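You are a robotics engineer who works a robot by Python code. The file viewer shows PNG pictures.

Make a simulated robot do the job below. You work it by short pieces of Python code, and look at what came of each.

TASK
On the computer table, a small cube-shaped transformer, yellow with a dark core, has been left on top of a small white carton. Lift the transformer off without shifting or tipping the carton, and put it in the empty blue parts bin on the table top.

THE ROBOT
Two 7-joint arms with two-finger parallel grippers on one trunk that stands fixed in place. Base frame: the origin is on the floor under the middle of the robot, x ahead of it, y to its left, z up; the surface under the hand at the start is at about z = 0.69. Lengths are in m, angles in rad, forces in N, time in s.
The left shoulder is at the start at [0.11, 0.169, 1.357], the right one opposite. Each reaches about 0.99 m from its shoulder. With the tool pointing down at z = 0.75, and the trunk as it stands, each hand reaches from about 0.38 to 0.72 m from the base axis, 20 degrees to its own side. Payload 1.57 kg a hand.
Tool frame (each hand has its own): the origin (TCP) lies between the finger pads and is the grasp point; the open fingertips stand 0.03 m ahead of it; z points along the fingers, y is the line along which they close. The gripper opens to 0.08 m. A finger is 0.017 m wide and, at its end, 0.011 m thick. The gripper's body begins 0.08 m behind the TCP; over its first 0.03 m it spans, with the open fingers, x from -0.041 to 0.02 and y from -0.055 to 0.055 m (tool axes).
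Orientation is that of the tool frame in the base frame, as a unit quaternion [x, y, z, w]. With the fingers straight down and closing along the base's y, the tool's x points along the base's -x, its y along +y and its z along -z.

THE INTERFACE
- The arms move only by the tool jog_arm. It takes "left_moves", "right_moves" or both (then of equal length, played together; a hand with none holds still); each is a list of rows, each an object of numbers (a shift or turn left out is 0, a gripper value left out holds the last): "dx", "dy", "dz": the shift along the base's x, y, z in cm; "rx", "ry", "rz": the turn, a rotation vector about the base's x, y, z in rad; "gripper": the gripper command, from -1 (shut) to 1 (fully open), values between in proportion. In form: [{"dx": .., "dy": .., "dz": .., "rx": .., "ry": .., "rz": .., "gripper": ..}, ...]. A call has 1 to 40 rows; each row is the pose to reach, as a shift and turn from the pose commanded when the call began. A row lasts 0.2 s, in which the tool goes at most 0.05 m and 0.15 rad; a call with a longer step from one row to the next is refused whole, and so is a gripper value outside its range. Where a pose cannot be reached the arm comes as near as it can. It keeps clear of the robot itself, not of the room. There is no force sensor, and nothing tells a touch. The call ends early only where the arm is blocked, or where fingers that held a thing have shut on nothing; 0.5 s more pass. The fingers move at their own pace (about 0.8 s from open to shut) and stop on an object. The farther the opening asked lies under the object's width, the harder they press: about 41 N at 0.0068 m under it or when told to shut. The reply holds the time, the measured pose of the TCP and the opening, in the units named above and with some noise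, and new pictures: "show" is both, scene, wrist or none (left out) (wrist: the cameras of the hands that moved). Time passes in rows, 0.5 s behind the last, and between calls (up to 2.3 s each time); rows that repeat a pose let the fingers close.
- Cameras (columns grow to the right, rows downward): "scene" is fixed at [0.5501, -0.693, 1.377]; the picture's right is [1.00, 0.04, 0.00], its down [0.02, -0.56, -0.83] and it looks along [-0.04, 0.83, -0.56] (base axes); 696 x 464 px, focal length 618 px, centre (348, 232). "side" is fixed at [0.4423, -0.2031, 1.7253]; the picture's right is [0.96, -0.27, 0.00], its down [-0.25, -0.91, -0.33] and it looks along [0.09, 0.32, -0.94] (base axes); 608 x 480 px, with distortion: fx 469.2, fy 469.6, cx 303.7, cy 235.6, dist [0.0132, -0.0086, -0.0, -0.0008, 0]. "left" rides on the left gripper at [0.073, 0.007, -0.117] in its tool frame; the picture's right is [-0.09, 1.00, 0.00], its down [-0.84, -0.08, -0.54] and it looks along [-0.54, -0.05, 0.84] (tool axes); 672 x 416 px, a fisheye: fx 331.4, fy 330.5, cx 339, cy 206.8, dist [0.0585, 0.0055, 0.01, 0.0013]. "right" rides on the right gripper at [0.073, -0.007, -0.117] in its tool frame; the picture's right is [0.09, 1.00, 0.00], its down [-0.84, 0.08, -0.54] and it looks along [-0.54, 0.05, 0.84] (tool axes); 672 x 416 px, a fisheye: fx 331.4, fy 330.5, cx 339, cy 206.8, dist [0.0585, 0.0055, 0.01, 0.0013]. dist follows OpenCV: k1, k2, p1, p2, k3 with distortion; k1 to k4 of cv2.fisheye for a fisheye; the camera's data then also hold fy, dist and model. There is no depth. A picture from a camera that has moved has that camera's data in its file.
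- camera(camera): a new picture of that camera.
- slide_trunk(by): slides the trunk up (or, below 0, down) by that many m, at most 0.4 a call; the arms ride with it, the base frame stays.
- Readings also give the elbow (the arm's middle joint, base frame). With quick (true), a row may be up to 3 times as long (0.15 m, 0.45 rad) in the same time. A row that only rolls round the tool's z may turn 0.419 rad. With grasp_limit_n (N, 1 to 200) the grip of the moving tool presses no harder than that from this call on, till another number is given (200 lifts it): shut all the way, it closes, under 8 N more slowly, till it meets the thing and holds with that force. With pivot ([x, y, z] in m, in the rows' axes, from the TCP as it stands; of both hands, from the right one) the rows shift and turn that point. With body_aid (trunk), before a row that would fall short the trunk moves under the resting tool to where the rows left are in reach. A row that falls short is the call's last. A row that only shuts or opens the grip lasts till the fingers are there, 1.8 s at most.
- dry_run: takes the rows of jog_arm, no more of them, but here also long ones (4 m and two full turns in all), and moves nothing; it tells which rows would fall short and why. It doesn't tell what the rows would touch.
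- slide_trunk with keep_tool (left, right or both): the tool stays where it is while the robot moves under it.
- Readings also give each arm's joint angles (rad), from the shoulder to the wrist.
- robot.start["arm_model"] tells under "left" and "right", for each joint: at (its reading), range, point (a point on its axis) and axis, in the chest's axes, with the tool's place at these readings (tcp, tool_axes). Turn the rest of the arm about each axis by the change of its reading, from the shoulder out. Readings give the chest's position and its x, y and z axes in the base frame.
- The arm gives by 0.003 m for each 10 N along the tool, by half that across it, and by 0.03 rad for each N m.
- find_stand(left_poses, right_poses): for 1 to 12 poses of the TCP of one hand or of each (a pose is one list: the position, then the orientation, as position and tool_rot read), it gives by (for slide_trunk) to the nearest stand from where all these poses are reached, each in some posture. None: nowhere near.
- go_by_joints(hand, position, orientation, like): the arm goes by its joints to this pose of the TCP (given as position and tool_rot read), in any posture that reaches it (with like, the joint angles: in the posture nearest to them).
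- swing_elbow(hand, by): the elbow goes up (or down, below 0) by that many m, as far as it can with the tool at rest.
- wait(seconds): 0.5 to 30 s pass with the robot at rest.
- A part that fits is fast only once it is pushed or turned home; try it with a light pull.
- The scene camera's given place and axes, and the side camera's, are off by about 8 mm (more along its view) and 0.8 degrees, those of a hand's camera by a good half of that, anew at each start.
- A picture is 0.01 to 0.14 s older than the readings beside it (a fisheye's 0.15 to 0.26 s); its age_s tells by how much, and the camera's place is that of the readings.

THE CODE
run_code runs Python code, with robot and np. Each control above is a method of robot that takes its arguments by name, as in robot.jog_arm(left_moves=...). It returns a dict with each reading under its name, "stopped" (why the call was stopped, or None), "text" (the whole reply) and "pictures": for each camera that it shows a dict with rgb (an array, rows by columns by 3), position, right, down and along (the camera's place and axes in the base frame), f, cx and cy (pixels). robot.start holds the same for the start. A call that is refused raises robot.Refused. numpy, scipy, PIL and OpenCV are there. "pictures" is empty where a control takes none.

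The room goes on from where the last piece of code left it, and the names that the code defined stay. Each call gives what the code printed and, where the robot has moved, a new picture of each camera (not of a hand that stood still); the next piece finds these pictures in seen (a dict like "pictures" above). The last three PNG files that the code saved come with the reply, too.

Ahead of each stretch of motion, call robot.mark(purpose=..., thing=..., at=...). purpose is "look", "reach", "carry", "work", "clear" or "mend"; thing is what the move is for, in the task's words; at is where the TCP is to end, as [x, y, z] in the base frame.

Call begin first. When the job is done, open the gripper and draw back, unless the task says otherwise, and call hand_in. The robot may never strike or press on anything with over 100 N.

Request:
begin()

```text
The code runs in /workdir/runs/start0.
t: 0.0
left_position: [0.6756, 0.2872, 1.1189]
left_tool_rot: [0.0, 1.0, -0.001, 0.0]
left_gripper_width: 0.0801
left_joint angles: [0.752, 0.651, -0.339, 0.056, 0.271, -0.693, 0.024]
left_elbow: [0.4782, 0.2925, 1.336]
right_position: [0.6499, -0.2925, 1.1049]
right_tool_rot: [-0.001, 1.0, 0.0, -0.001]
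right_gripper_width: 0.0801
right_joint angles: [0.984, 0.648, -0.469, 0.077, 0.344, -0.691, 0.091]
right_elbow: [0.4545, -0.3132, 1.3246]
trunk travel left (down, up): [-0.67, 0.22]
chest position: [0.0039, -0.0003, 1.2713]
chest axes: [[1.0, -0.0002, -0.0034], [0.0002, 1.0, 0.0001], [0.0034, -0.0001, 1.0]]
at 0 s; pictures: scene, right, left, side
```

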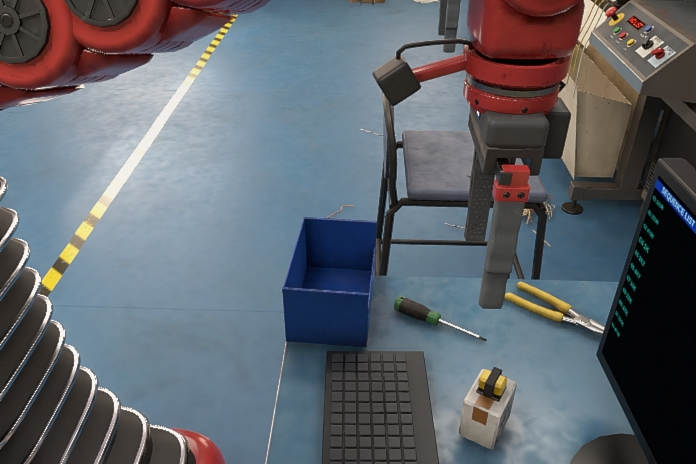

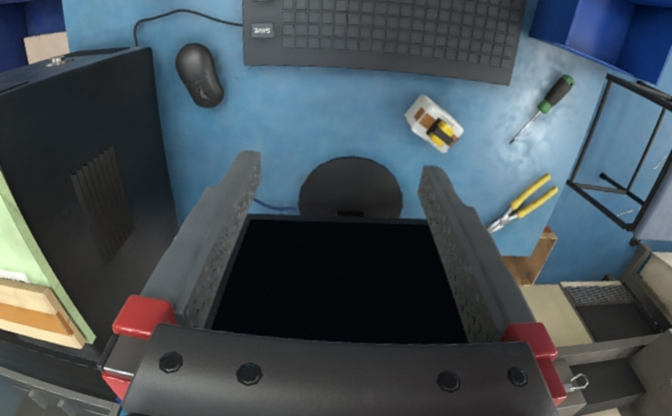

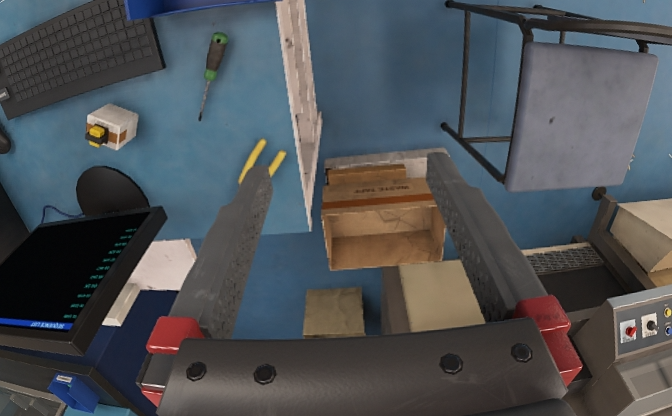

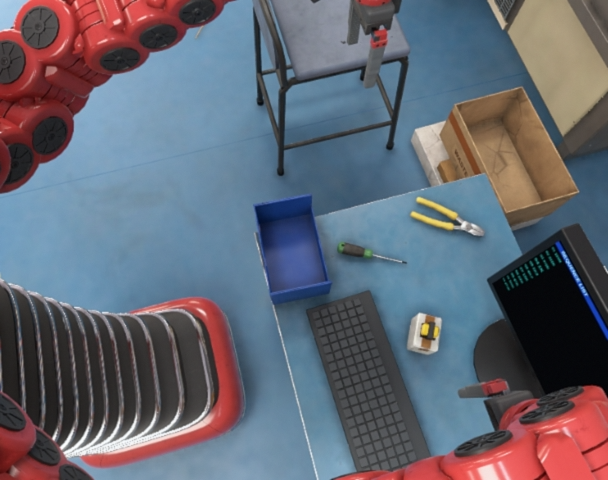

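```python
from PIL import Image
import cv2
S=robot.start
print(S.keys())
P=S['pictures']
for k,p in P.items():
    print(k,{a:(b if a!='rgb' else b.shape) for a,b in p.items()})
print(S['arm_model'])
def crop(p,box,s,name):
    im=Image.fromarray(p['rgb']).crop(box)
    im=im.resize((im.width*s,im.height*s),Image.BICUBIC); im.save(name)
crop(P['scene'],(440,350,540,460),8,'a.png')
crop(P['side'],(390,295,460,365),12,'b.png')
crop(P['right'],(395,85,475,165),10,'c.png')
```

```text
dict_keys(['stopped', 'text', 't', 'left_position', 'left_tool_rot', 'left_gripper_width', 'left_joint angles', 'left_elbow', 'right_position', 'right_tool_rot', 'right_gripper_width', 'right_joint angles', 'right_elbow', 'trunk travel left (down, up)', 'chest position', 'chest axes', 'pictures', 'arm_model'])
scene {'position': array([ 0.5501, -0.693 ,  1.377 ]), 'right': array([0.9991, 0.0424, 0.    ]), 'down': array([ 0.0236, -0.5576, -0.8298]), 'along': array([-0.0351,  0.8291, -0.5581]), 'f': 618.2, 'cx': 348.0, 'cy': 232.0, 'age_s': 0.096, 'rgb': (464, 696, 3)}
right {'position': array([ 0.5763, -0.2983,  1.224 ]), 'right': array([-9.160e-02,  9.958e-01,  1.000e-04]), 'down': array([0.8379, 0.077 , 0.5404]), 'along': array([ 0.5381,  0.0495, -0.8414]), 'f': 331.4, 'cx': 339.0, 'cy': 206.8, 'fy': 330.5, 'dist': array([0.0585, 0.0055, 0.01  , 0.0013]), 'model': 'fisheye', 'age_s': 0.209, 'rgb': (416, 672, 3)}
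left {'position': array([0.6001, 0.294 , 1.2389]), 'right': array([ 0.0916,  0.9958, -0.0019]), 'down': array([ 0.8362, -0.0759,  0.5433]), 'along': array([ 0.5409, -0.0514, -0.8396]), 'f': 331.4, 'cx': 339.0, 'cy': 206.8, 'fy': 330.5, 'dist': array([0.0585, 0.0055, 0.01  , 0.0013]), 'model': 'fisheye', 'age_s': 0.175, 'rgb': (416, 672, 3)}
side {'position': array([ 0.4423, -0.2031,  1.7253]), 'right': array([ 0.9637, -0.267 ,  0.    ]), 'down': array([-0.2517, -0.9087, -0.3331]), 'along': array([ 0.0889,  0.321 , -0.9429]), 'f': 469.2, 'cx': 303.7, 'cy': 235.6, 'fy': 469.6, 'dist': array([ 0.0132, -0.0086, -0.    , -0.0008,  0.    ]), 'model': 'radial', 'age_s': 0.096, 'rgb': (480, 608, 3)}
{'left': {'at': [0.75206, 0.65031, -0.33807, 0.05655, 0.27105, -0.69272, 0.02374], 'range': [[-2.46091, 2.46091], [-0.41888, 0.64577], [-0.62832, 0.62832], [-0.29671, 0.64577], [-2.86234, 2.86234], [-0.68068, 0.68068], [-3.00197, 3.00197]], 'point': [[0.1054, 0.1695, 0.0859], [0.1719, 0.2312, -0.0601], [0.2607, 0.2882, -0.0182], [0.4742, 0.292, 0.0669], [0.5243, 0.2908, 0.0953], [0.6655, 0.2875, 0.068], [0.666, 0.2874, 0.008]], 'axis': [[-0.0034, 0.0001, 1.0], [2.0495, -2.1908, 0.0071], [-0.5483, -0.507, 1.8553], [0.4374, -3.8664, -0.9273], [-0.8697, 0.0199, -0.4932], [-0.0705, -2.9992, 0.0033], [-0.0081, 0.0013, 1.0]], 'slides': [False, False, False, False, False, False, False], 'tcp': [0.6672, 0.2872, -0.147], 'tool_axes': [[-1.0, -0.0003, -0.0081], [-0.0003, 1.0, -0.0013], [0.0081, -0.0013, -1.0]]}, 'right': {'at': [0.98471, 0.64822, -0.46932, 0.0761, 0.34366, -0.69167, 0.09146], 'range': [[-2.46091, 2.46091], [-0.41888, 0.64577], [-0.62832, 0.62832], [-0.29671, 0.64577], [-2.86234, 2.86234], [-0.68068, 0.68068], [-3.00197, 3.00197]], 'point': [[0.1054, -0.1693, 0.0859], [0.1558,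 -0.2444, -0.0604], [0.2334, -0.3145, -0.0203], [0.4505, -0.3093, 0.054], [0.5006, -0.3048, 0.0821], [0.6412, -0.2919, 0.0541], [0.6415, -0.2919, -0.0059]], 'axis': [[0.0034, -0.0001, -1.0], [-2.4994, -1.6592, -0.0083], [0.4103, -0.6087, -1.8604], [-0.3122, -3.8099, 1.1777], [0.8692, 0.0796, 0.488], [0.2732, -2.9875, 0.001], [0.0055, 0.0002, -1.0]], 'slides': [False, False, False, False, False, False, False], 'tcp': [0.6424, -0.2919, -0.1609], 'tool_axes': [[-1.0, 0.0003, -0.0055], [0.0003, 1.0, 0.0002], [0.0055, 0.0002, -1.0]]}}
at 0 s; pictures: a.png, b.png, c.png
```

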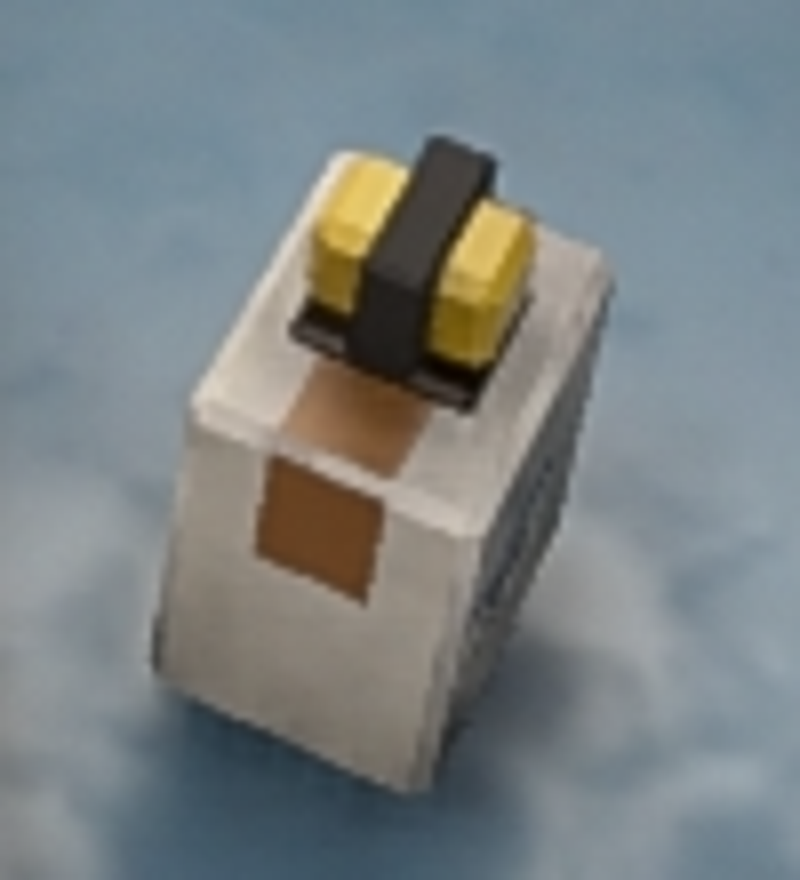

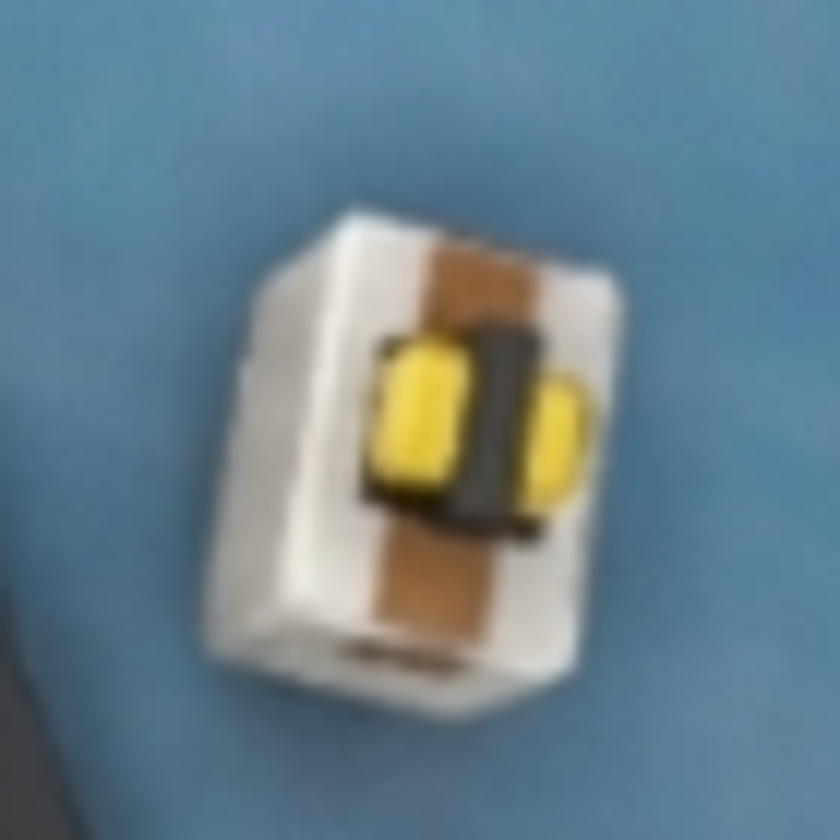

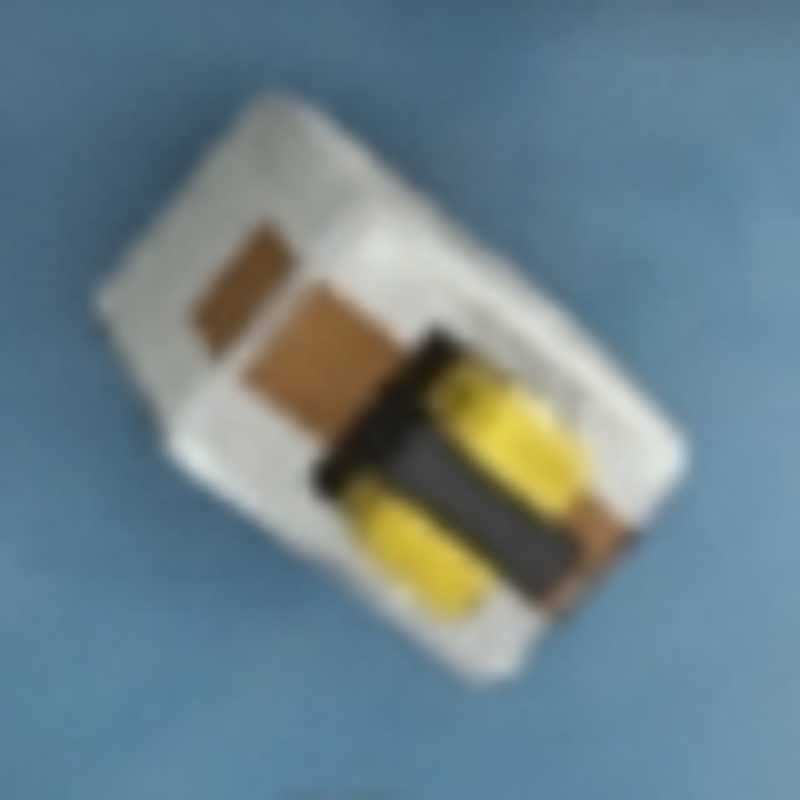

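```python
from scipy.optimize import least_squares
from scipy.spatial.transform import Rotation as Rot
def Rm(p): return np.array([p['right'],p['down'],p['along']]).T
def Km(p): return np.array([[p['f'],0,p['cx']],[0,p.get('fy',p['f']),p['cy']],[0,0,1.]])
def ray(p,uv):
    uv=np.array(uv,float).reshape(1,1,2)
    m=p.get('model')
    if m=='fisheye': n=cv2.fisheye.undistortPoints(uv,Km(p),np.array(p['dist'],float)).ravel()
    elif m: n=cv2.undistortPoints(uv,Km(p),np.array(p['dist'],float)).ravel()
    else: n=(uv.ravel()-[p['cx'],p['cy']])/p['f']
    d=Rm(p)@np.r_[n,1]; return np.array(p['position']),d/np.linalg.norm(d)
def proj(p,X):
    X=np.atleast_2d(X); c=(X-p['position'])@Rm(p)
    m=p.get('model')
    if m=='fisheye': return cv2.fisheye.projectPoints(c.reshape(-1,1,3),np.zeros(3),np.zeros(3),Km(p),np.array(p['dist'],float))[0].reshape(-1,2)
    return cv2.projectPoints(c.reshape(-1,1,3),np.zeros(3),np.zeros(3),Km(p),np.array(p['dist'],float) if m else None)[0].reshape(-1,2)
def tri(obs):
    A=np.zeros((3,3));b=np.zeros(3)
    rs=[ray(p,uv) for p,uv in obs]
    for o,d in rs:
        M=np.eye(3)-np.outer(d,d);A+=M;b+=M@o
    X=np.linalg.solve(A,b)
    return X.round(4),[round(float(np.linalg.norm(np.cross(X-o,d))),4) for o,d in rs]
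def onz(p,uv,z):
    o,d=ray(p,uv); return (o+d*(z-o[2])/d[2]).round(4)
sc=lambda x,y:(P['scene'],(440+x/8-.5,350+y/8-.5))
sd=lambda x,y:(P['side'],(390+x/12-.5,295+y/12-.5))
rt=lambda x,y:(P['right'],(395+x/10-.5,85+y/10-.5))
crop(P['left'],(75,92,147,160),12,'a.png')
crop(P['scene'],(270,200,400,360),6,'b.png')
crop(P['side'],(240,180,350,315),7,'c.png')
print('core top',tri([sc(432,210),sd(497,420),rt(482,512)]))
print('carton top near-left',tri([sc(192,408),sd(288,610),rt(365,205)]))
print('carton top near-right',tri([sc(478,535),sd(578,675),rt(168,450)]))
print('carton top far-right',tri([sc(612,260),sd(622,278),rt(490,690)]))
print('carton top far-left',tri([sc(338,150),sd(350,208),rt(692,455)]))
print('carton bottom near-left',tri([sc(155,675),sd(203,655),rt(275,90)]))
print('carton bottom near-right',tri([sc(425,798),sd(465,720),rt(95,305)]))
```

```text
core top (array([ 0.7156, -0.1409,  0.7953]), [0.0061, 0.0028, 0.0035])
carton top near-left (array([ 0.6795, -0.159 ,  0.7684]), [0.0068, 0.0023, 0.0047])
carton top near-right (array([ 0.7209, -0.1812,  0.7682]), [0.0071, 0.0037, 0.004])
carton top far-right (array([ 0.7526, -0.1223,  0.7663]), [0.0075, 0.0032, 0.0044])
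carton top far-left (array([ 0.7119, -0.0988,  0.7648]), [0.0077, 0.004, 0.0039])
carton bottom near-left (array([ 0.6791, -0.1584,  0.703 ]), [0.0056, 0.0025, 0.0045])
carton bottom near-right (array([ 0.7192, -0.1814,  0.704 ]), [0.0051, 0.0028, 0.0036])
at 0 s; pictures: a.png, b.png, c.png
```

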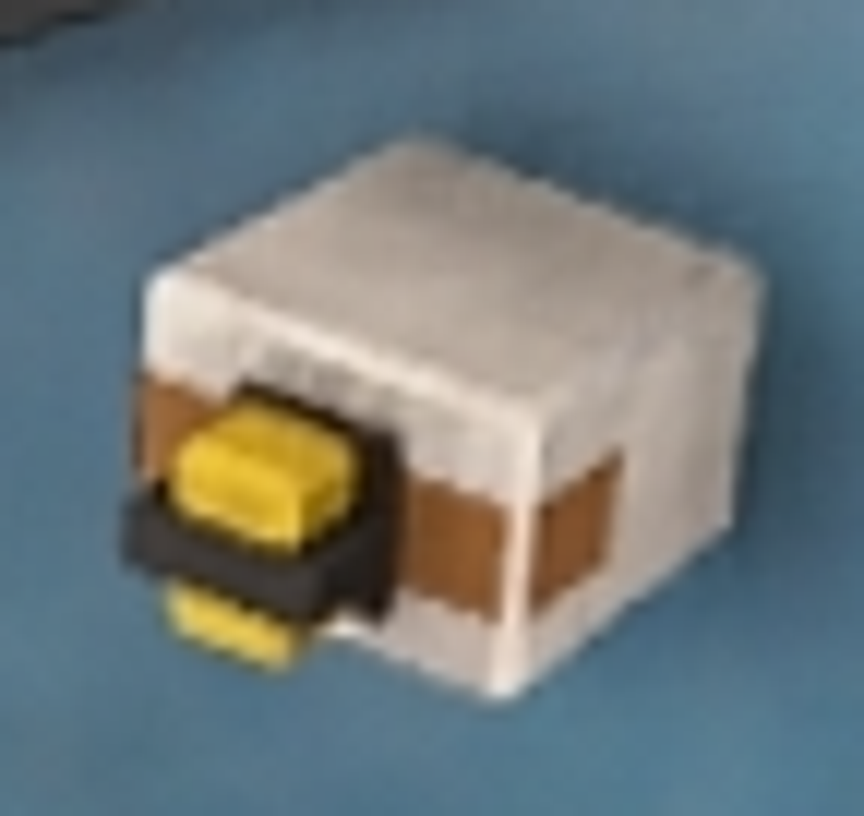

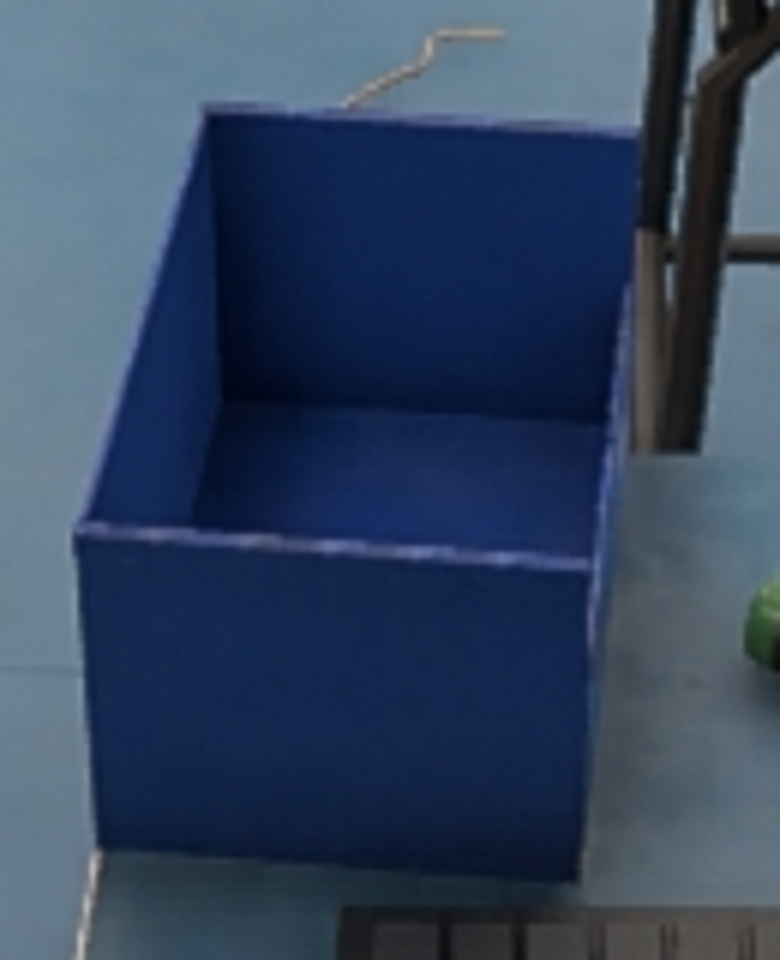

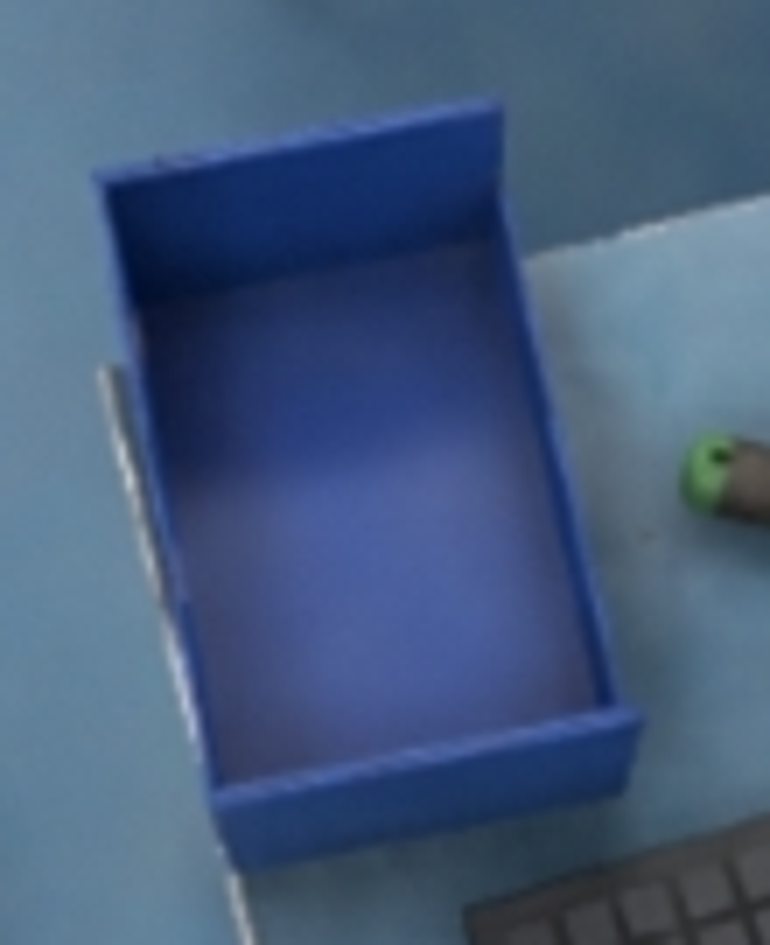

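```python
lf=lambda x,y:(P['left'],(75+x/12-.5,92+y/12-.5))
scb=lambda x,y:(P['scene'],(270+x/6-.5,200+y/6-.5))
sdb=lambda x,y:(P['side'],(240+x/7-.5,180+y/7-.5))
pts={
'core':[sc(432,210),sd(497,420),rt(482,512),lf(222,565)],
'cNL':[sc(192,408),sd(288,610),rt(365,205),lf(148,275)],
'cNR':[sc(478,535),sd(578,675),rt(168,450)],
'cFR':[sc(612,260),sd(622,278),rt(490,690),lf(505,703)],
'cFL':[sc(338,150),sd(350,208),rt(692,455),lf(533,408)],
'bNL':[sc(155,675),sd(203,655),rt(275,90),lf(420,135)],
'bNR':[sc(425,798),sd(465,720),rt(95,305)],
'bFL':[sd(258,280),lf(765,262)],
'binNL':[scb(78,525),sdb(213,795)],
'binNR':[scb(595,565),sdb(642,712)],
'binFL':[scb(203,105),sdb(95,172)],
'binFR':[scb(640,130),sdb(502,98)],
'binNLb':[scb(100,848),sdb(238,872)],
'binNRb':[scb(578,882),sdb(625,795)],
'binFLb_in':[scb(222,400),sdb(135,308)],
'binFRb_in':[scb(605,422),sdb(492,238)],
'sdtip':[(P['scene'],(486,339.5)),(P['side'],(406,262)),(P['right'],(510,143)),(P['left'],(199,121))],
'kbFR':[(P['scene'],(423.5,351)),(P['side'],(370,290)),(P['right'],(509,85)),(P['left'],(165,68))],
}
for k,o in pts.items(): print(k,tri(o))
Image.fromarray(P['scene']['rgb']).resize((1392,928),Image.BICUBIC).save('a.png')
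Image.fromarray(P['side']['rgb']).resize((1216,960),Image.BICUBIC).save('b.png')
Image.fromarray(P['left']['rgb']).resize((1344,832),Image.BICUBIC).save('c.png')
```

```text
core (array([ 0.7184, -0.1365,  0.7858]), [0.0068, 0.005, 0.0036, 0.0027])
cNL (array([ 0.6813, -0.1551,  0.759 ]), [0.007, 0.005, 0.0049, 0.0028])
cNR (array([ 0.7209, -0.1812,  0.7682]), [0.0071, 0.0037, 0.004])
cFR (array([ 0.7553, -0.1186,  0.7583]), [0.0078, 0.0046, 0.0047, 0.0022])
cFL (array([ 0.7136, -0.095 ,  0.7574]), [0.0077, 0.0054, 0.0043, 0.0023])
bNL (array([ 0.6813, -0.1537,  0.6907]), [0.0061, 0.0063, 0.0041, 0.0032])
bNR (array([ 0.7192, -0.1814,  0.704 ]), [0.0051, 0.0028, 0.0036])
bFL (array([ 0.7161, -0.098 ,  0.6837]), [0.002, 0.002])
binNL (array([0.428 , 0.0106, 0.8041]), [0.0039, 0.0039])
binNR (array([0.5537, 0.0017, 0.8032]), [0.003, 0.003])
binFL (array([0.4393, 0.2086, 0.8002]), [0.005, 0.005])
binFR (array([0.5656, 0.1987, 0.8018]), [0.005, 0.005])
binNLb (array([0.428 , 0.0092, 0.6975]), [0.0043, 0.0043])
binNRb (array([5.524e-01, 1.000e-04, 6.996e-01]), [0.0042, 0.0042])
binFLb_in (array([0.4412, 0.2027, 0.6979]), [0.0047, 0.0047])
binFRb_in (array([0.56  , 0.1934, 0.7014]), [0.0074, 0.0074])
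sdtip (array([0.7445, 0.0277, 0.6954]), [0.0078, 0.0049, 0.0037, 0.0028])
kbFR (array([ 0.6423, -0.0102,  0.7004]), [0.0064, 0.0083, 0.003, 0.0038])
at 0 s; pictures: a.png, b.png, c.png
```

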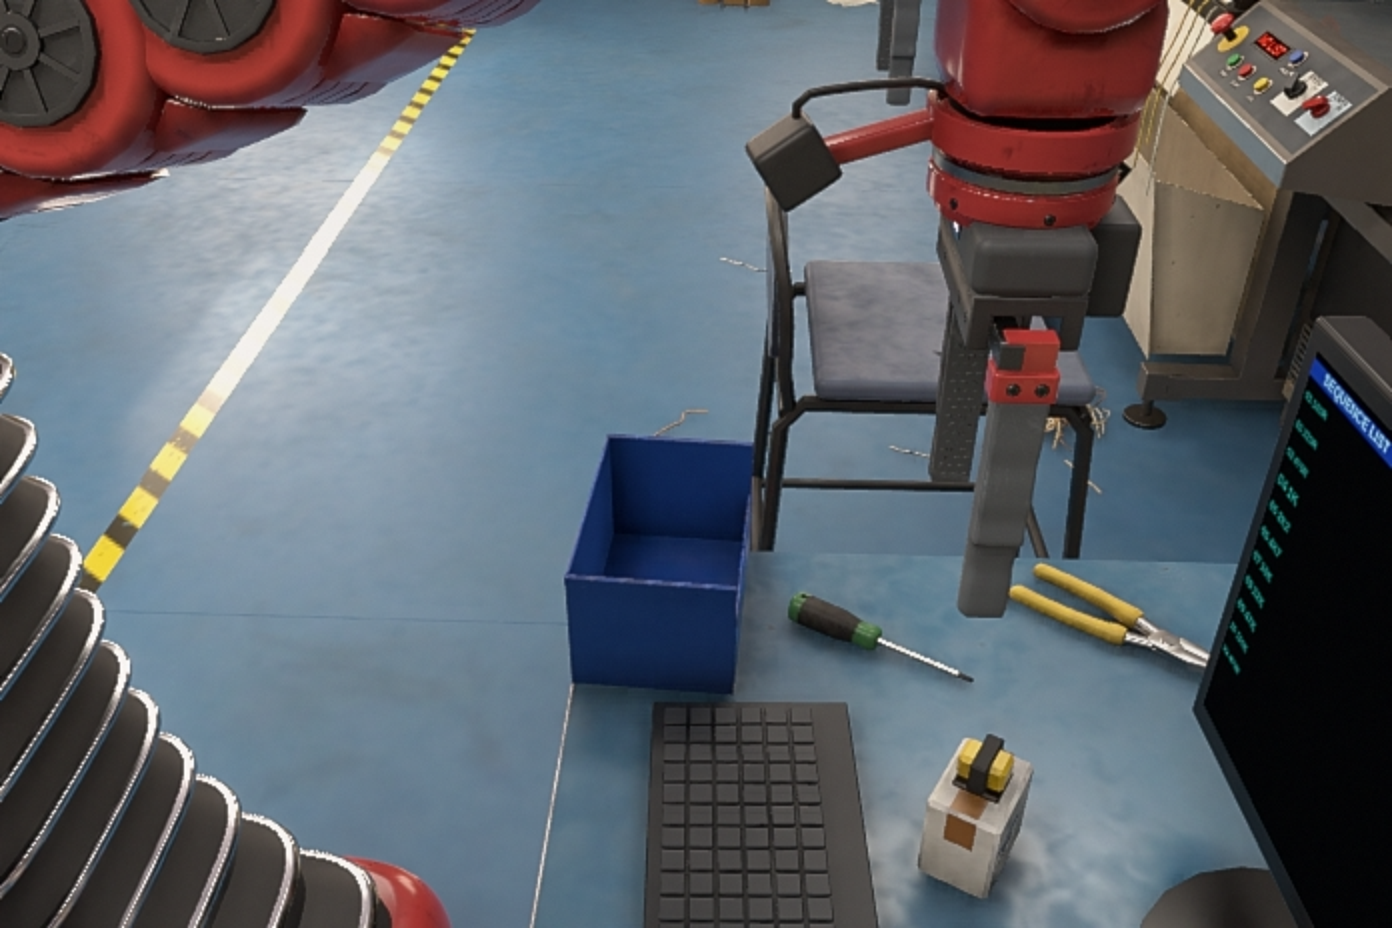

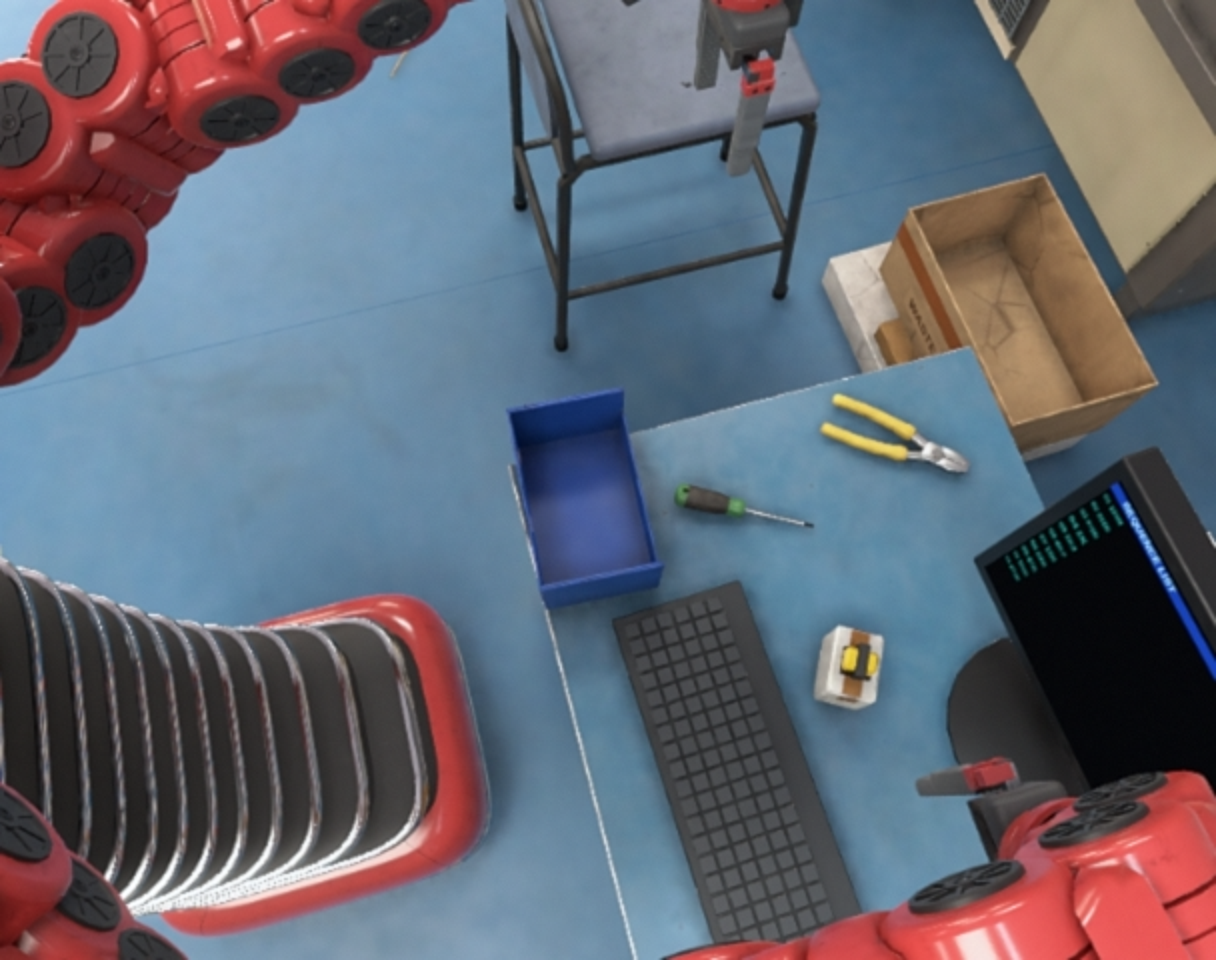

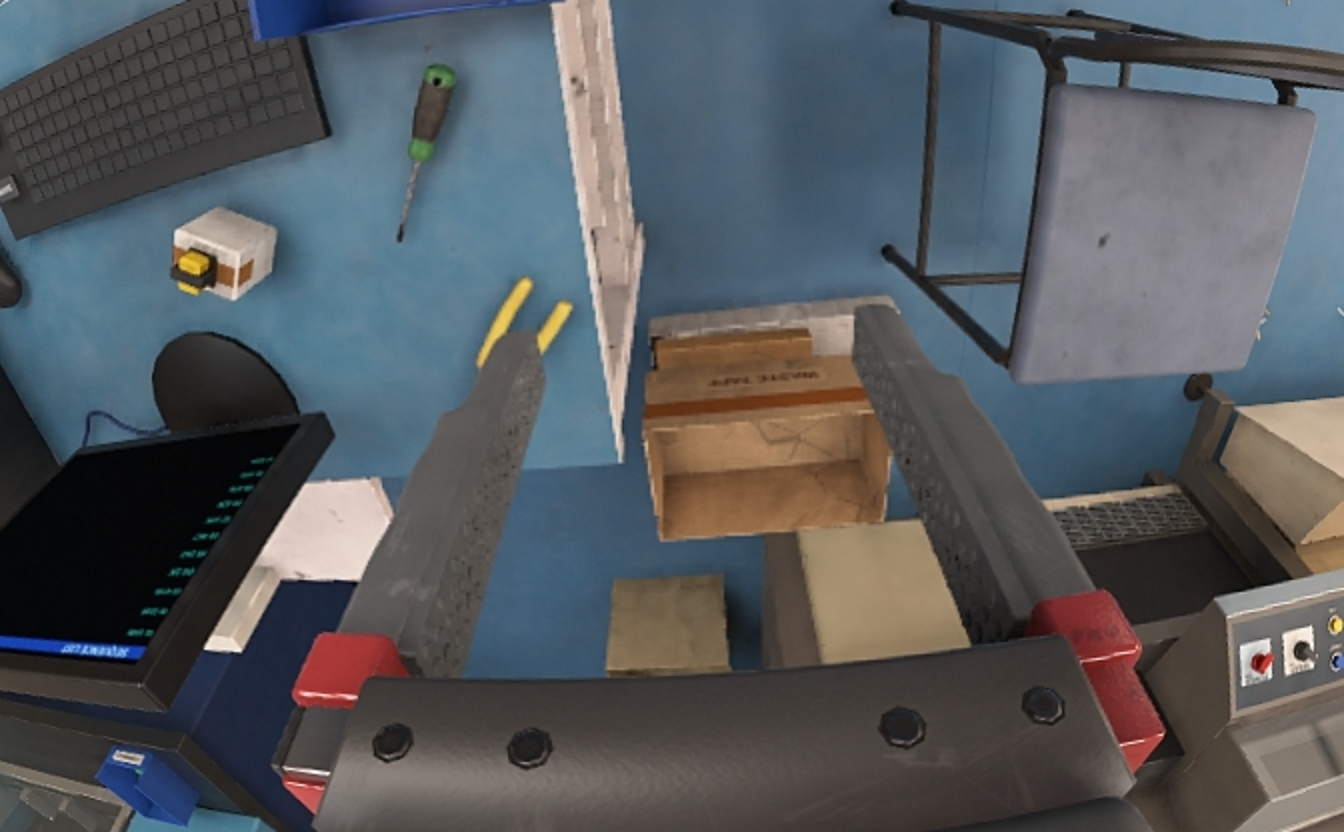

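```python
h=lambda k,x,y:(P[k],(x/2-.5,y/2-.5))
pts['monBL']=[h('scene',1194,710),h('side',975,558),h('left',322,412)]
pts['monTL']=[h('scene',1317,320),h('side',1124,458),h('left',146,684)]
pts['tabC']=[h('side',971,347),h('left',621,462)]
pts['pl1']=[h('scene',1036,570),h('side',834,399),h('left',567,303),(P['right'],(557,189))]
pts['pl2']=[h('scene',1010,592),h('side',822,428),h('left',528,280),(P['right'],(550,175))]
names=list(P)
def nm(p): return [k for k in P if P[k] is p][0]
def adj(p,v):
    q=dict(p);R=Rot.from_rotvec(v[3:]).as_matrix()
    q['position']=p['position']+v[:3]
    for a in('right','down','along'): q[a]=R@p[a]
    return q
keys=list(pts)
def res(x):
    C={n:adj(P[n],x[6*i:6*i+6]) for i,n in enumerate(names)}
    r=[]
    for i,n in enumerate(names):
        s=1 if n in('scene','side') else .55
        r+=list(x[6*i:6*i+3]/(.005*s))+list(x[6*i+3:6*i+6]/(.008*s))
    X=x[24:].reshape(-1,3)
    for k,Xk in zip(keys,X):
        for p,uv in pts[k]: r+=list((proj(C[nm(p)],Xk)[0]-uv)/.7)
        if k in('bNL','bNR','bFL','binNLb','binNRb','tabC'): r.append((Xk[2]-.69)/.007)
    return np.array(r)
x0=np.r_[np.zeros(24),np.concatenate([tri(pts[k])[0] for k in keys])]
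o=least_squares(res,x0,loss='soft_l1')
for i,n in enumerate(names): print(n,o.x[6*i:6*i+6].round(4))
cam_adj={n:o.x[6*i:6*i+6] for i,n in enumerate(names)}
XX=dict(zip(keys,o.x[24:].reshape(-1,3)))
for k in keys: print(k,XX[k].round(4))
C={n:adj(P[n],cam_adj[n]) for n in names}
zc=XX['core'][2]
print('core corners',[onz(C['scene'],sc(*u)[1],zc) for u in[(368,270),(425,288),(495,155),(435,135)]])
zb=XX['cNL'][2]
print('base corners',[onz(C['scene'],sc(*u)[1],zb) for u in[(290,340),(470,412),(533,305)]])
def quat(yaw,pitch=0): return (Rot.from_euler('z',yaw)*Rot.from_euler('y',pitch)*Rot.from_quat([0,1,0,0])).as_quat()
for yaw in(-.45,1.1):
  print(robot.find_stand(right_poses=[[.718,-.135,.79,*quat(yaw)],[.718,-.135,.90,*quat(yaw)],[.50,.08,.90,*quat(0)],[.50,.08,.73,*quat(0)]])['text'])
```

```text
scene [ 0.0018 -0.0142  0.0017  0.0111 -0.0018 -0.0071]
right [-0.0006  0.0025 -0.0025 -0.0027  0.0015 -0.0014]
left [-0.0001 -0.0015 -0.0004  0.0006 -0.003   0.003 ]
side [0.0004 0.0036 0.0041 0.0022 0.0024 0.0005]
core [ 0.721  -0.1348  0.7845]
cNL [ 0.6836 -0.1533  0.7577]
cNR [ 0.7262 -0.1757  0.7559]
cFR [ 0.7581 -0.1171  0.7567]
cFL [ 0.7159 -0.0935  0.7564]
bNL [ 0.6838 -0.1517  0.6896]
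bNR [ 0.7246 -0.1758  0.6909]
bFL [ 0.715  -0.0925  0.6915]
binNL [0.4294 0.0189 0.8005]
binNR [0.5577 0.0098 0.7988]
binFL [0.4418 0.2171 0.8011]
binFR [0.5698 0.2076 0.8015]
binNLb [0.4293 0.0182 0.6917]
binNRb [0.556  0.0092 0.6925]
binFLb_in [0.4438 0.2119 0.6971]
binFRb_in [0.5634 0.2037 0.6984]
sdtip [0.7471 0.0296 0.6953]
kbFR [ 0.6445 -0.0077  0.7005]
monBL [ 0.8784 -0.0661  0.7615]
monTL [ 0.8824 -0.0631  1.0628]
tabC [1.011  0.1949 0.6891]
pl1 [0.824  0.1719 0.6975]
pl2 [0.7968 0.1409 0.697 ]
core corners [array([ 0.7091, -0.1476,  0.7845]), array([ 0.7176, -0.1511,  0.7845]), array([ 0.7337, -0.1216,  0.7845]), array([ 0.7246, -0.1175,  0.7845])]
base corners [array([ 0.7011, -0.1381,  0.7577]), array([ 0.7281, -0.1524,  0.7577]), array([ 0.7423, -0.129 ,  0.7577])]
by: None
by: None
at 0 s; pictures: scene, side
```

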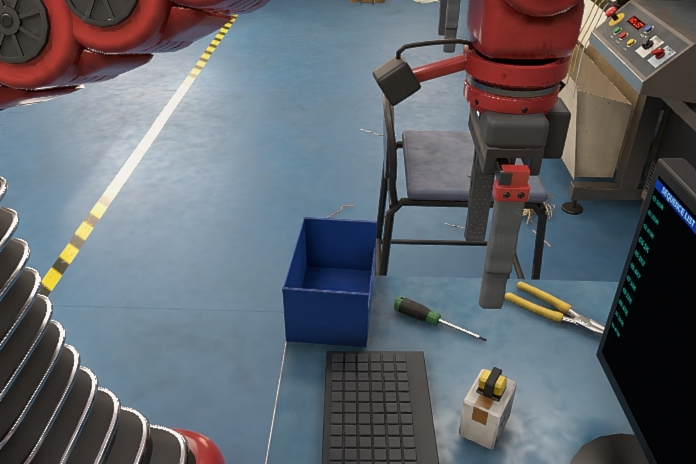

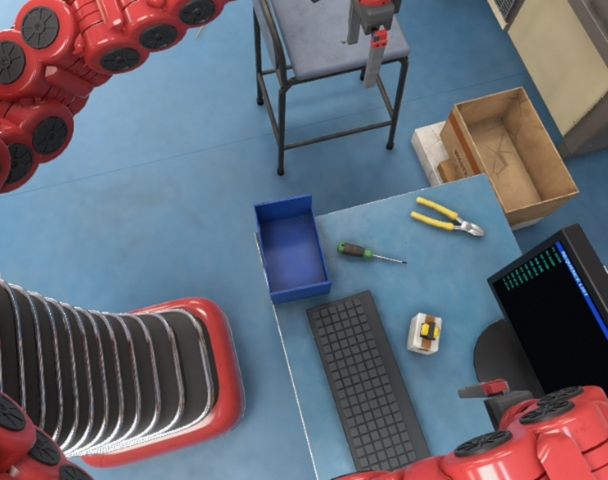

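```python
for hand in('right','left'):
  for pos,yaw in [([.721,-.135,.79],-.49),([.721,-.135,.79],1.08),([.721,-.135,.87],-.49),([.50,.09,.87],-.07),([.50,.09,.73],-.07)]:
    print(hand,pos,yaw,robot.find_stand(**{hand+'_poses':[[*pos,*quat(yaw)]]})['text'])
p0=np.array(S['right_position'])
def row(pos,yaw,p0=p0,yaw0=0,g=None):
    d=(np.array(pos)-p0)*100
    r=dict(dx=d[0],dy=d[1],dz=d[2],rz=yaw-yaw0)
    if g is not None:r['gripper']=g
    return r
print(robot.dry_run(right_moves=[row([.721,-.135,.87],-.49),row([.721,-.135,.79],-.49),row([.721,-.135,.87],-.49),row([.5,.09,.87],-.07),row([.5,.09,.73],-.07)])['text'])
pl=np.array(S['left_position'])
print(robot.dry_run(left_moves=[row([.721,-.135,.87],-.49,pl),row([.721,-.135,.79],-.49,pl),row([.721,-.135,.87],-.49,pl),row([.5,.09,.87],-.07,pl),row([.5,.09,.73],-.07,pl)])['text'])
```

```text
right [0.721, -0.135, 0.79] -0.49 by: -0.2
right [0.721, -0.135, 0.79] 1.08 by: -0.2
right [0.721, -0.135, 0.87] -0.49 by: -0.2
right [0.5, 0.09, 0.87] -0.07 by: 0.1
right [0.5, 0.09, 0.73] -0.07 by: -0.1
left [0.721, -0.135, 0.79] -0.49 by: None
left [0.721, -0.135, 0.79] 1.08 by: None
left [0.721, -0.135, 0.87] -0.49 by: None
left [0.5, 0.09, 0.87] -0.07 by: 0.1
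left [0.5, 0.09, 0.73] -0.07 by: 0.0
right hand would fall short: row 2, 3, 4 (row 2: the arm can't take that pose from this posture; short by 0.07 m and 0.0 rad; another posture of the arm reaches the last pose; with body_aid the robot looks for a place from which the rows are in reach)
left hand would fall short: row 1, 2, 3, 4, 5 (row 1: the arm can't take that pose from this posture; short by 0.149 m and 0.157 rad; another posture of the arm reaches the last pose; with body_aid the robot looks for a place from which the rows are in reach)
at 0 s; pictures: scene, side
```

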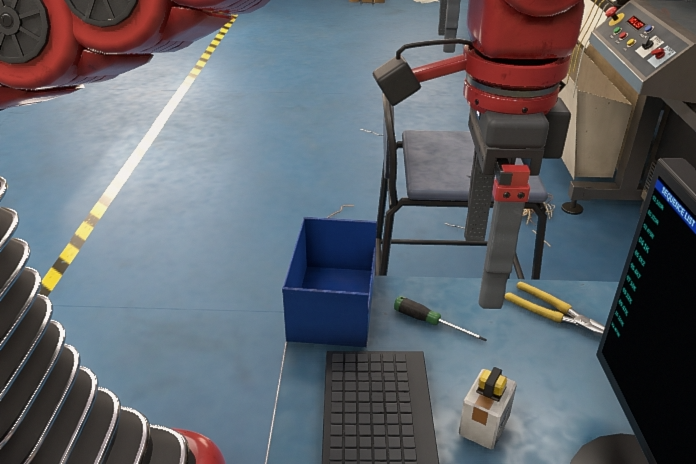

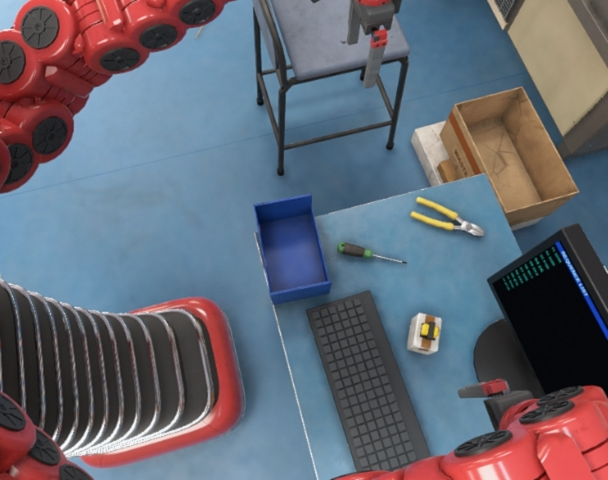

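```python
for by in(-.05,-.1,-.13,-.16,-.2,-.25):
    o_=np.array([0,0,-by])
    W=[([.721,-.135,.87],-.49),([.721,-.135,.79],-.49),([.721,-.135,.85],-.49),([.61,-.02,.86],-.28),([.5,.09,.86],-.07),([.5,.09,.8],-.07),([.5,.09,.73],-.07)]
    print(by,robot.dry_run(right_moves=[row(np.array(p)+o_,y) for p,y in W])['text'])
M=S['arm_model']['right']
def fk(q,M=M):
    R=np.eye(3);t=np.zeros(3);pp=[]
    for i in range(7):
        a=np.array(M['axis'][i]);c=np.array(M['point'][i])
        pp.append(R@c+t)
        Ri=Rot.from_rotvec(a*(q[i]-M['at'][i])).as_matrix()
        t=R@(c-Ri@c)+t;R=R@Ri
    return R@np.array(M['tcp'])+t,R@np.array(M['tool_axes']).T,np.array(pp)
lo,hi=np.array(M['range']).T
ch=np.array(S['chest position'])
def ik(pos,q4,by,q0):
    Rt=Rot.from_quat(q4).as_matrix()
    def f(q):
        t,R,_=fk(q);return np.r_[t+ch+[0,0,by]-pos,.3*Rot.from_matrix(R@Rt.T).as_rotvec(),.001*(q-q0)]
    o=least_squares(f,np.clip(q0,lo+1e-4,hi-1e-4),bounds=(lo,hi));return o.x,np.linalg.norm(o.fun[:6])
for by in(-.1,-.15,-.2):
    q=np.array(M['at'])
    for p,y in W:
        q,e=ik(np.array(p),quat(y),by,q);print(by,p,q.round(2),round(e,4),(fk(q)[2][3]+ch+[0,0,by]).round(2))
```

```text
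-0.05 right hand would fall short: row 2, 4, 5, 6, 7 (row 2: the arm can't take that pose from this posture; short by 0.02 m and 0.0 rad; another posture of the arm reaches the last pose; with body_aid the robot looks for a place from which the rows are in reach)
-0.1 right hand would fall short: row 4, 5, 6, 7 (row 4: joint 3, 6 at its end (1 is at the shoulder); short by 0.026 m and 0.035 rad; another posture of the arm reaches the last pose; with body_aid the robot looks for a place from which the rows are in reach)
-0.13 right hand would fall short: row 4, 5, 6, 7 (row 4: joint 3, 6 at its end (1 is at the shoulder); short by 0.026 m and 0.035 rad; another posture of the arm reaches the last pose; with body_aid the robot looks for a place from which the rows are in reach)
-0.16 right hand would fall short: row 4, 5, 6, 7 (row 4: joint 3, 6 at its end (1 is at the shoulder); short by 0.019 m and 0.017 rad; the last pose is in reach with the trunk moved by 0.05 m; with body_aid the robot looks for a place from which the rows are in reach)
-0.2 right hand would fall short: row 5, 6, 7 (row 5: joint 3, 6 at its end (1 is at the shoulder); short by 0.156 m and 0.209 rad; the last pose is in reach with the trunk moved by 0.1 m; with body_aid the robot looks for a place from which the rows are in reach)
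-0.25 right hand would fall short: row 1, 3, 4, 5, 6, 7 (row 1: joint 2, 6 at its end (1 is at the shoulder); short by 0.018 m and 0.052 rad; the last pose is in reach with the trunk moved by 0.15 m; with body_aid the robot looks for a place from which the rows are in reach)
-0.1 [0.721, -0.135, 0.87] [ 0.31  0.49 -0.25  0.13 -0.06 -0.66  0.65] 0.0 [ 0.53 -0.16  1.1 ]
-0.1 [0.721, -0.135, 0.79] [ 0.07  0.43 -0.07  0.15 -0.04 -0.63  0.54] 0.0013 [ 0.53 -0.14  1.04]
-0.1 [0.721, -0.135, 0.85] [ 0.29  0.45 -0.23  0.16 -0.11 -0.68  0.62] 0.0 [ 0.53 -0.16  1.07]
-0.1 [0.61, -0.02, 0.86] [ 0.2   0.62 -0.35 -0.14  0.19 -0.42  0.69] 0.0 [ 0.49 -0.07  1.22]
-0.1 [0.5, 0.09, 0.86] [-0.33  0.65 -0.17 -0.26  0.16 -0.3   0.62] 0.0 [0.44 0.05 1.25]
-0.1 [0.5, 0.09, 0.8] [-0.33  0.59 -0.18 -0.24  0.1  -0.26  0.68] 0.0 [0.46 0.06 1.2 ]
-0.1 [0.5, 0.09, 0.73] [-0.35  0.52 -0.15 -0.21 -0.01 -0.24  0.74] 0.0 [0.47 0.06 1.13]
-0.15 [0.721, -0.135, 0.87] [ 0.3   0.53 -0.23  0.11  0.01 -0.68  0.66] 0.0 [ 0.53 -0.17  1.09]
-0.15 [0.721, -0.135, 0.79] [ 0.26  0.47 -0.21  0.12 -0.07 -0.63  0.62] 0.0 [ 0.53 -0.16  1.04]
-0.15 [0.721, -0.135, 0.85] [ 0.29  0.52 -0.23  0.1  -0.   -0.66  0.65] 0.0 [ 0.53 -0.17  1.09]
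-0.15 [0.61, -0.02, 0.86] [ 0.52  0.65 -0.55 -0.03  0.33 -0.54  0.84] 0.0 [ 0.47 -0.11  1.16]
-0.15 [0.5, 0.09, 0.86] [ 0.35  0.65 -0.63 -0.02  0.38 -0.56  0.97] 0.0309 [ 0.43 -0.03  1.15]
-0.15 [0.5, 0.09, 0.8] [ 0.28  0.65 -0.63 -0.11  0.37 -0.43  0.91] 0.0049 [ 0.42 -0.01  1.15]
-0.15 [0.5, 0.09, 0.73] [ 0.18  0.55 -0.57 -0.13  0.1  -0.36  0.99] 0.0 [0.44 0.01 1.11]
-0.2 [0.721, -0.135, 0.87] [ 0.08  0.58 -0.07  0.08  0.02 -0.68  0.55] 0.0006 [ 0.53 -0.15  1.09]
-0.2 [0.721, -0.135, 0.79] [ 0.08  0.54 -0.07  0.05  0.01 -0.61  0.55] 0.0 [ 0.54 -0.15  1.05]
-0.2 [0.721, -0.135, 0.85] [ 0.08  0.57 -0.07  0.07  0.02 -0.66  0.55] 0.0 [ 0.53 -0.15  1.08]
-0.2 [0.61, -0.02, 0.86] [-0.89  0.65  0.44 -0.   -0.29 -0.6   0.26] 0.0 [ 0.43 -0.02  1.13]
-0.2 [0.5, 0.09, 0.86] [-1.51  0.65  0.63  0.07 -0.38 -0.65  0.2 ] 0.0028 [0.31 0.07 1.1 ]
-0.2 [0.5, 0.09, 0.8] [-1.45  0.63  0.63 -0.01 -0.31 -0.55  0.26] 0.0 [0.33 0.06 1.09]
-0.2 [0.5, 0.09, 0.73] [-1.35  0.57  0.59 -0.05 -0.12 -0.47  0.26] 0.0 [0.35 0.06 1.06]
at 0 s; pictures: scene, side
```

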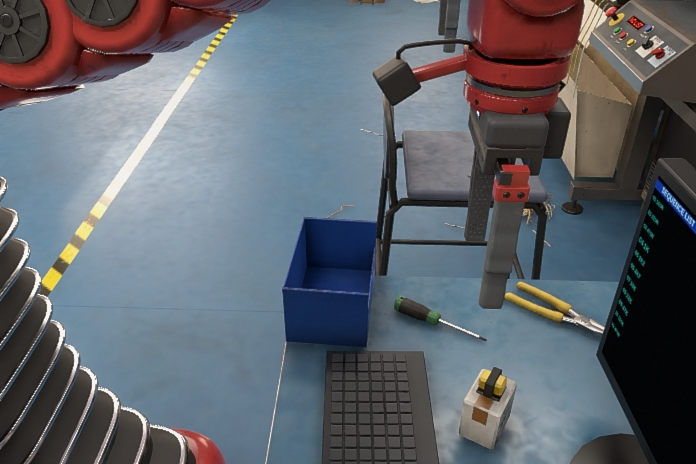

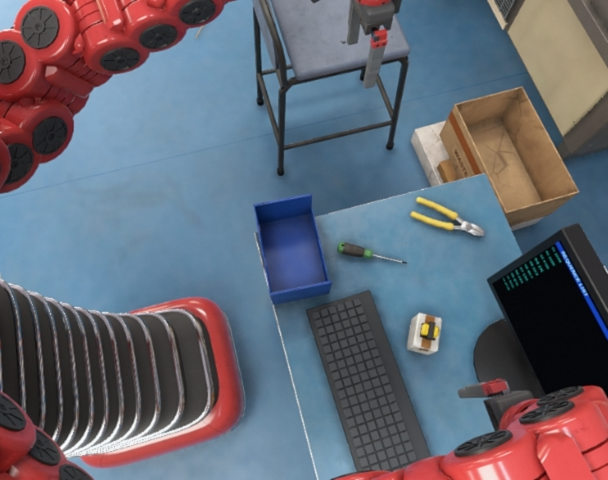

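```python
for b1,b2 in[(-.2,-.1),(-.2,-.08),(-.18,-.08),(-.18,-.06),(-.16,-.06),(-.2,-.05)]:
    W=[([.721,-.135,.85-b1],-.49),([.721,-.135,.79-b1],-.49),([.61,-.02,.87-b2],-.49),([.5,.1,.85-b2],-.49),([.5,.1,.8-b2],-.49),([.5,.1,.73-b2],-.49),([.5,.1,.87-b2],-.49)]
    print(b1,b2,robot.dry_run(right_moves=[row(np.array(p),y) for p,y in W])['text'])
print('chair seat corner',tri([h('side',592,160),h('left',1054,86),h('scene',816,394)]))
```

```text
-0.2 -0.1 right hand would fall short: row 3, 4, 5, 6, 7 (row 3: joint 3, 6 at its end (1 is at the shoulder); short by 0.027 m and 0.0 rad; the last pose is in reach with the trunk moved by 0.15 m; with body_aid the robot looks for a place from which the rows are in reach)
-0.2 -0.08 right hand would fall short: row 3, 4, 5, 6, 7 (row 3: joint 3, 6 at its end (1 is at the shoulder); short by 0.027 m and 0.0 rad; the last pose is in reach with the trunk moved by 0.1 m; with body_aid the robot looks for a place from which the rows are in reach)
-0.18 -0.08 right hand would fall short: row 3, 4, 5, 6, 7 (row 3: joint 3, 6 at its end (1 is at the shoulder); short by 0.026 m and 0.0 rad; the last pose is in reach with the trunk moved by 0.1 m; with body_aid the robot looks for a place from which the rows are in reach)
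-0.18 -0.06 right hand would fall short: row 3, 4, 5, 6, 7 (row 3: joint 3, 6 at its end (1 is at the shoulder); short by 0.02 m and 0.0 rad; the last pose is in reach with the trunk moved by 0.1 m; with body_aid the robot looks for a place from which the rows are in reach)
-0.16 -0.06 right hand would fall short: row 3, 4, 5, 6, 7 (row 3: joint 2, 3 at its end (1 is at the shoulder); short by 0.029 m and 0.0 rad; the last pose is in reach with the trunk moved by 0.1 m; with body_aid the robot looks for a place from which the rows are in reach)
-0.2 -0.05 right hand would fall short: row 3, 4, 5, 6, 7 (row 3: joint 3, 6 at its end (1 is at the shoulder); short by 0.02 m and 0.0 rad; the last pose is in reach with the trunk moved by 0.1 m; with body_aid the robot looks for a place from which the rows are in reach)
chair seat corner (array([0.655 , 0.6687, 0.5739]), [0.0044, 0.0086, 0.0109])
at 0 s; pictures: scene, side
```

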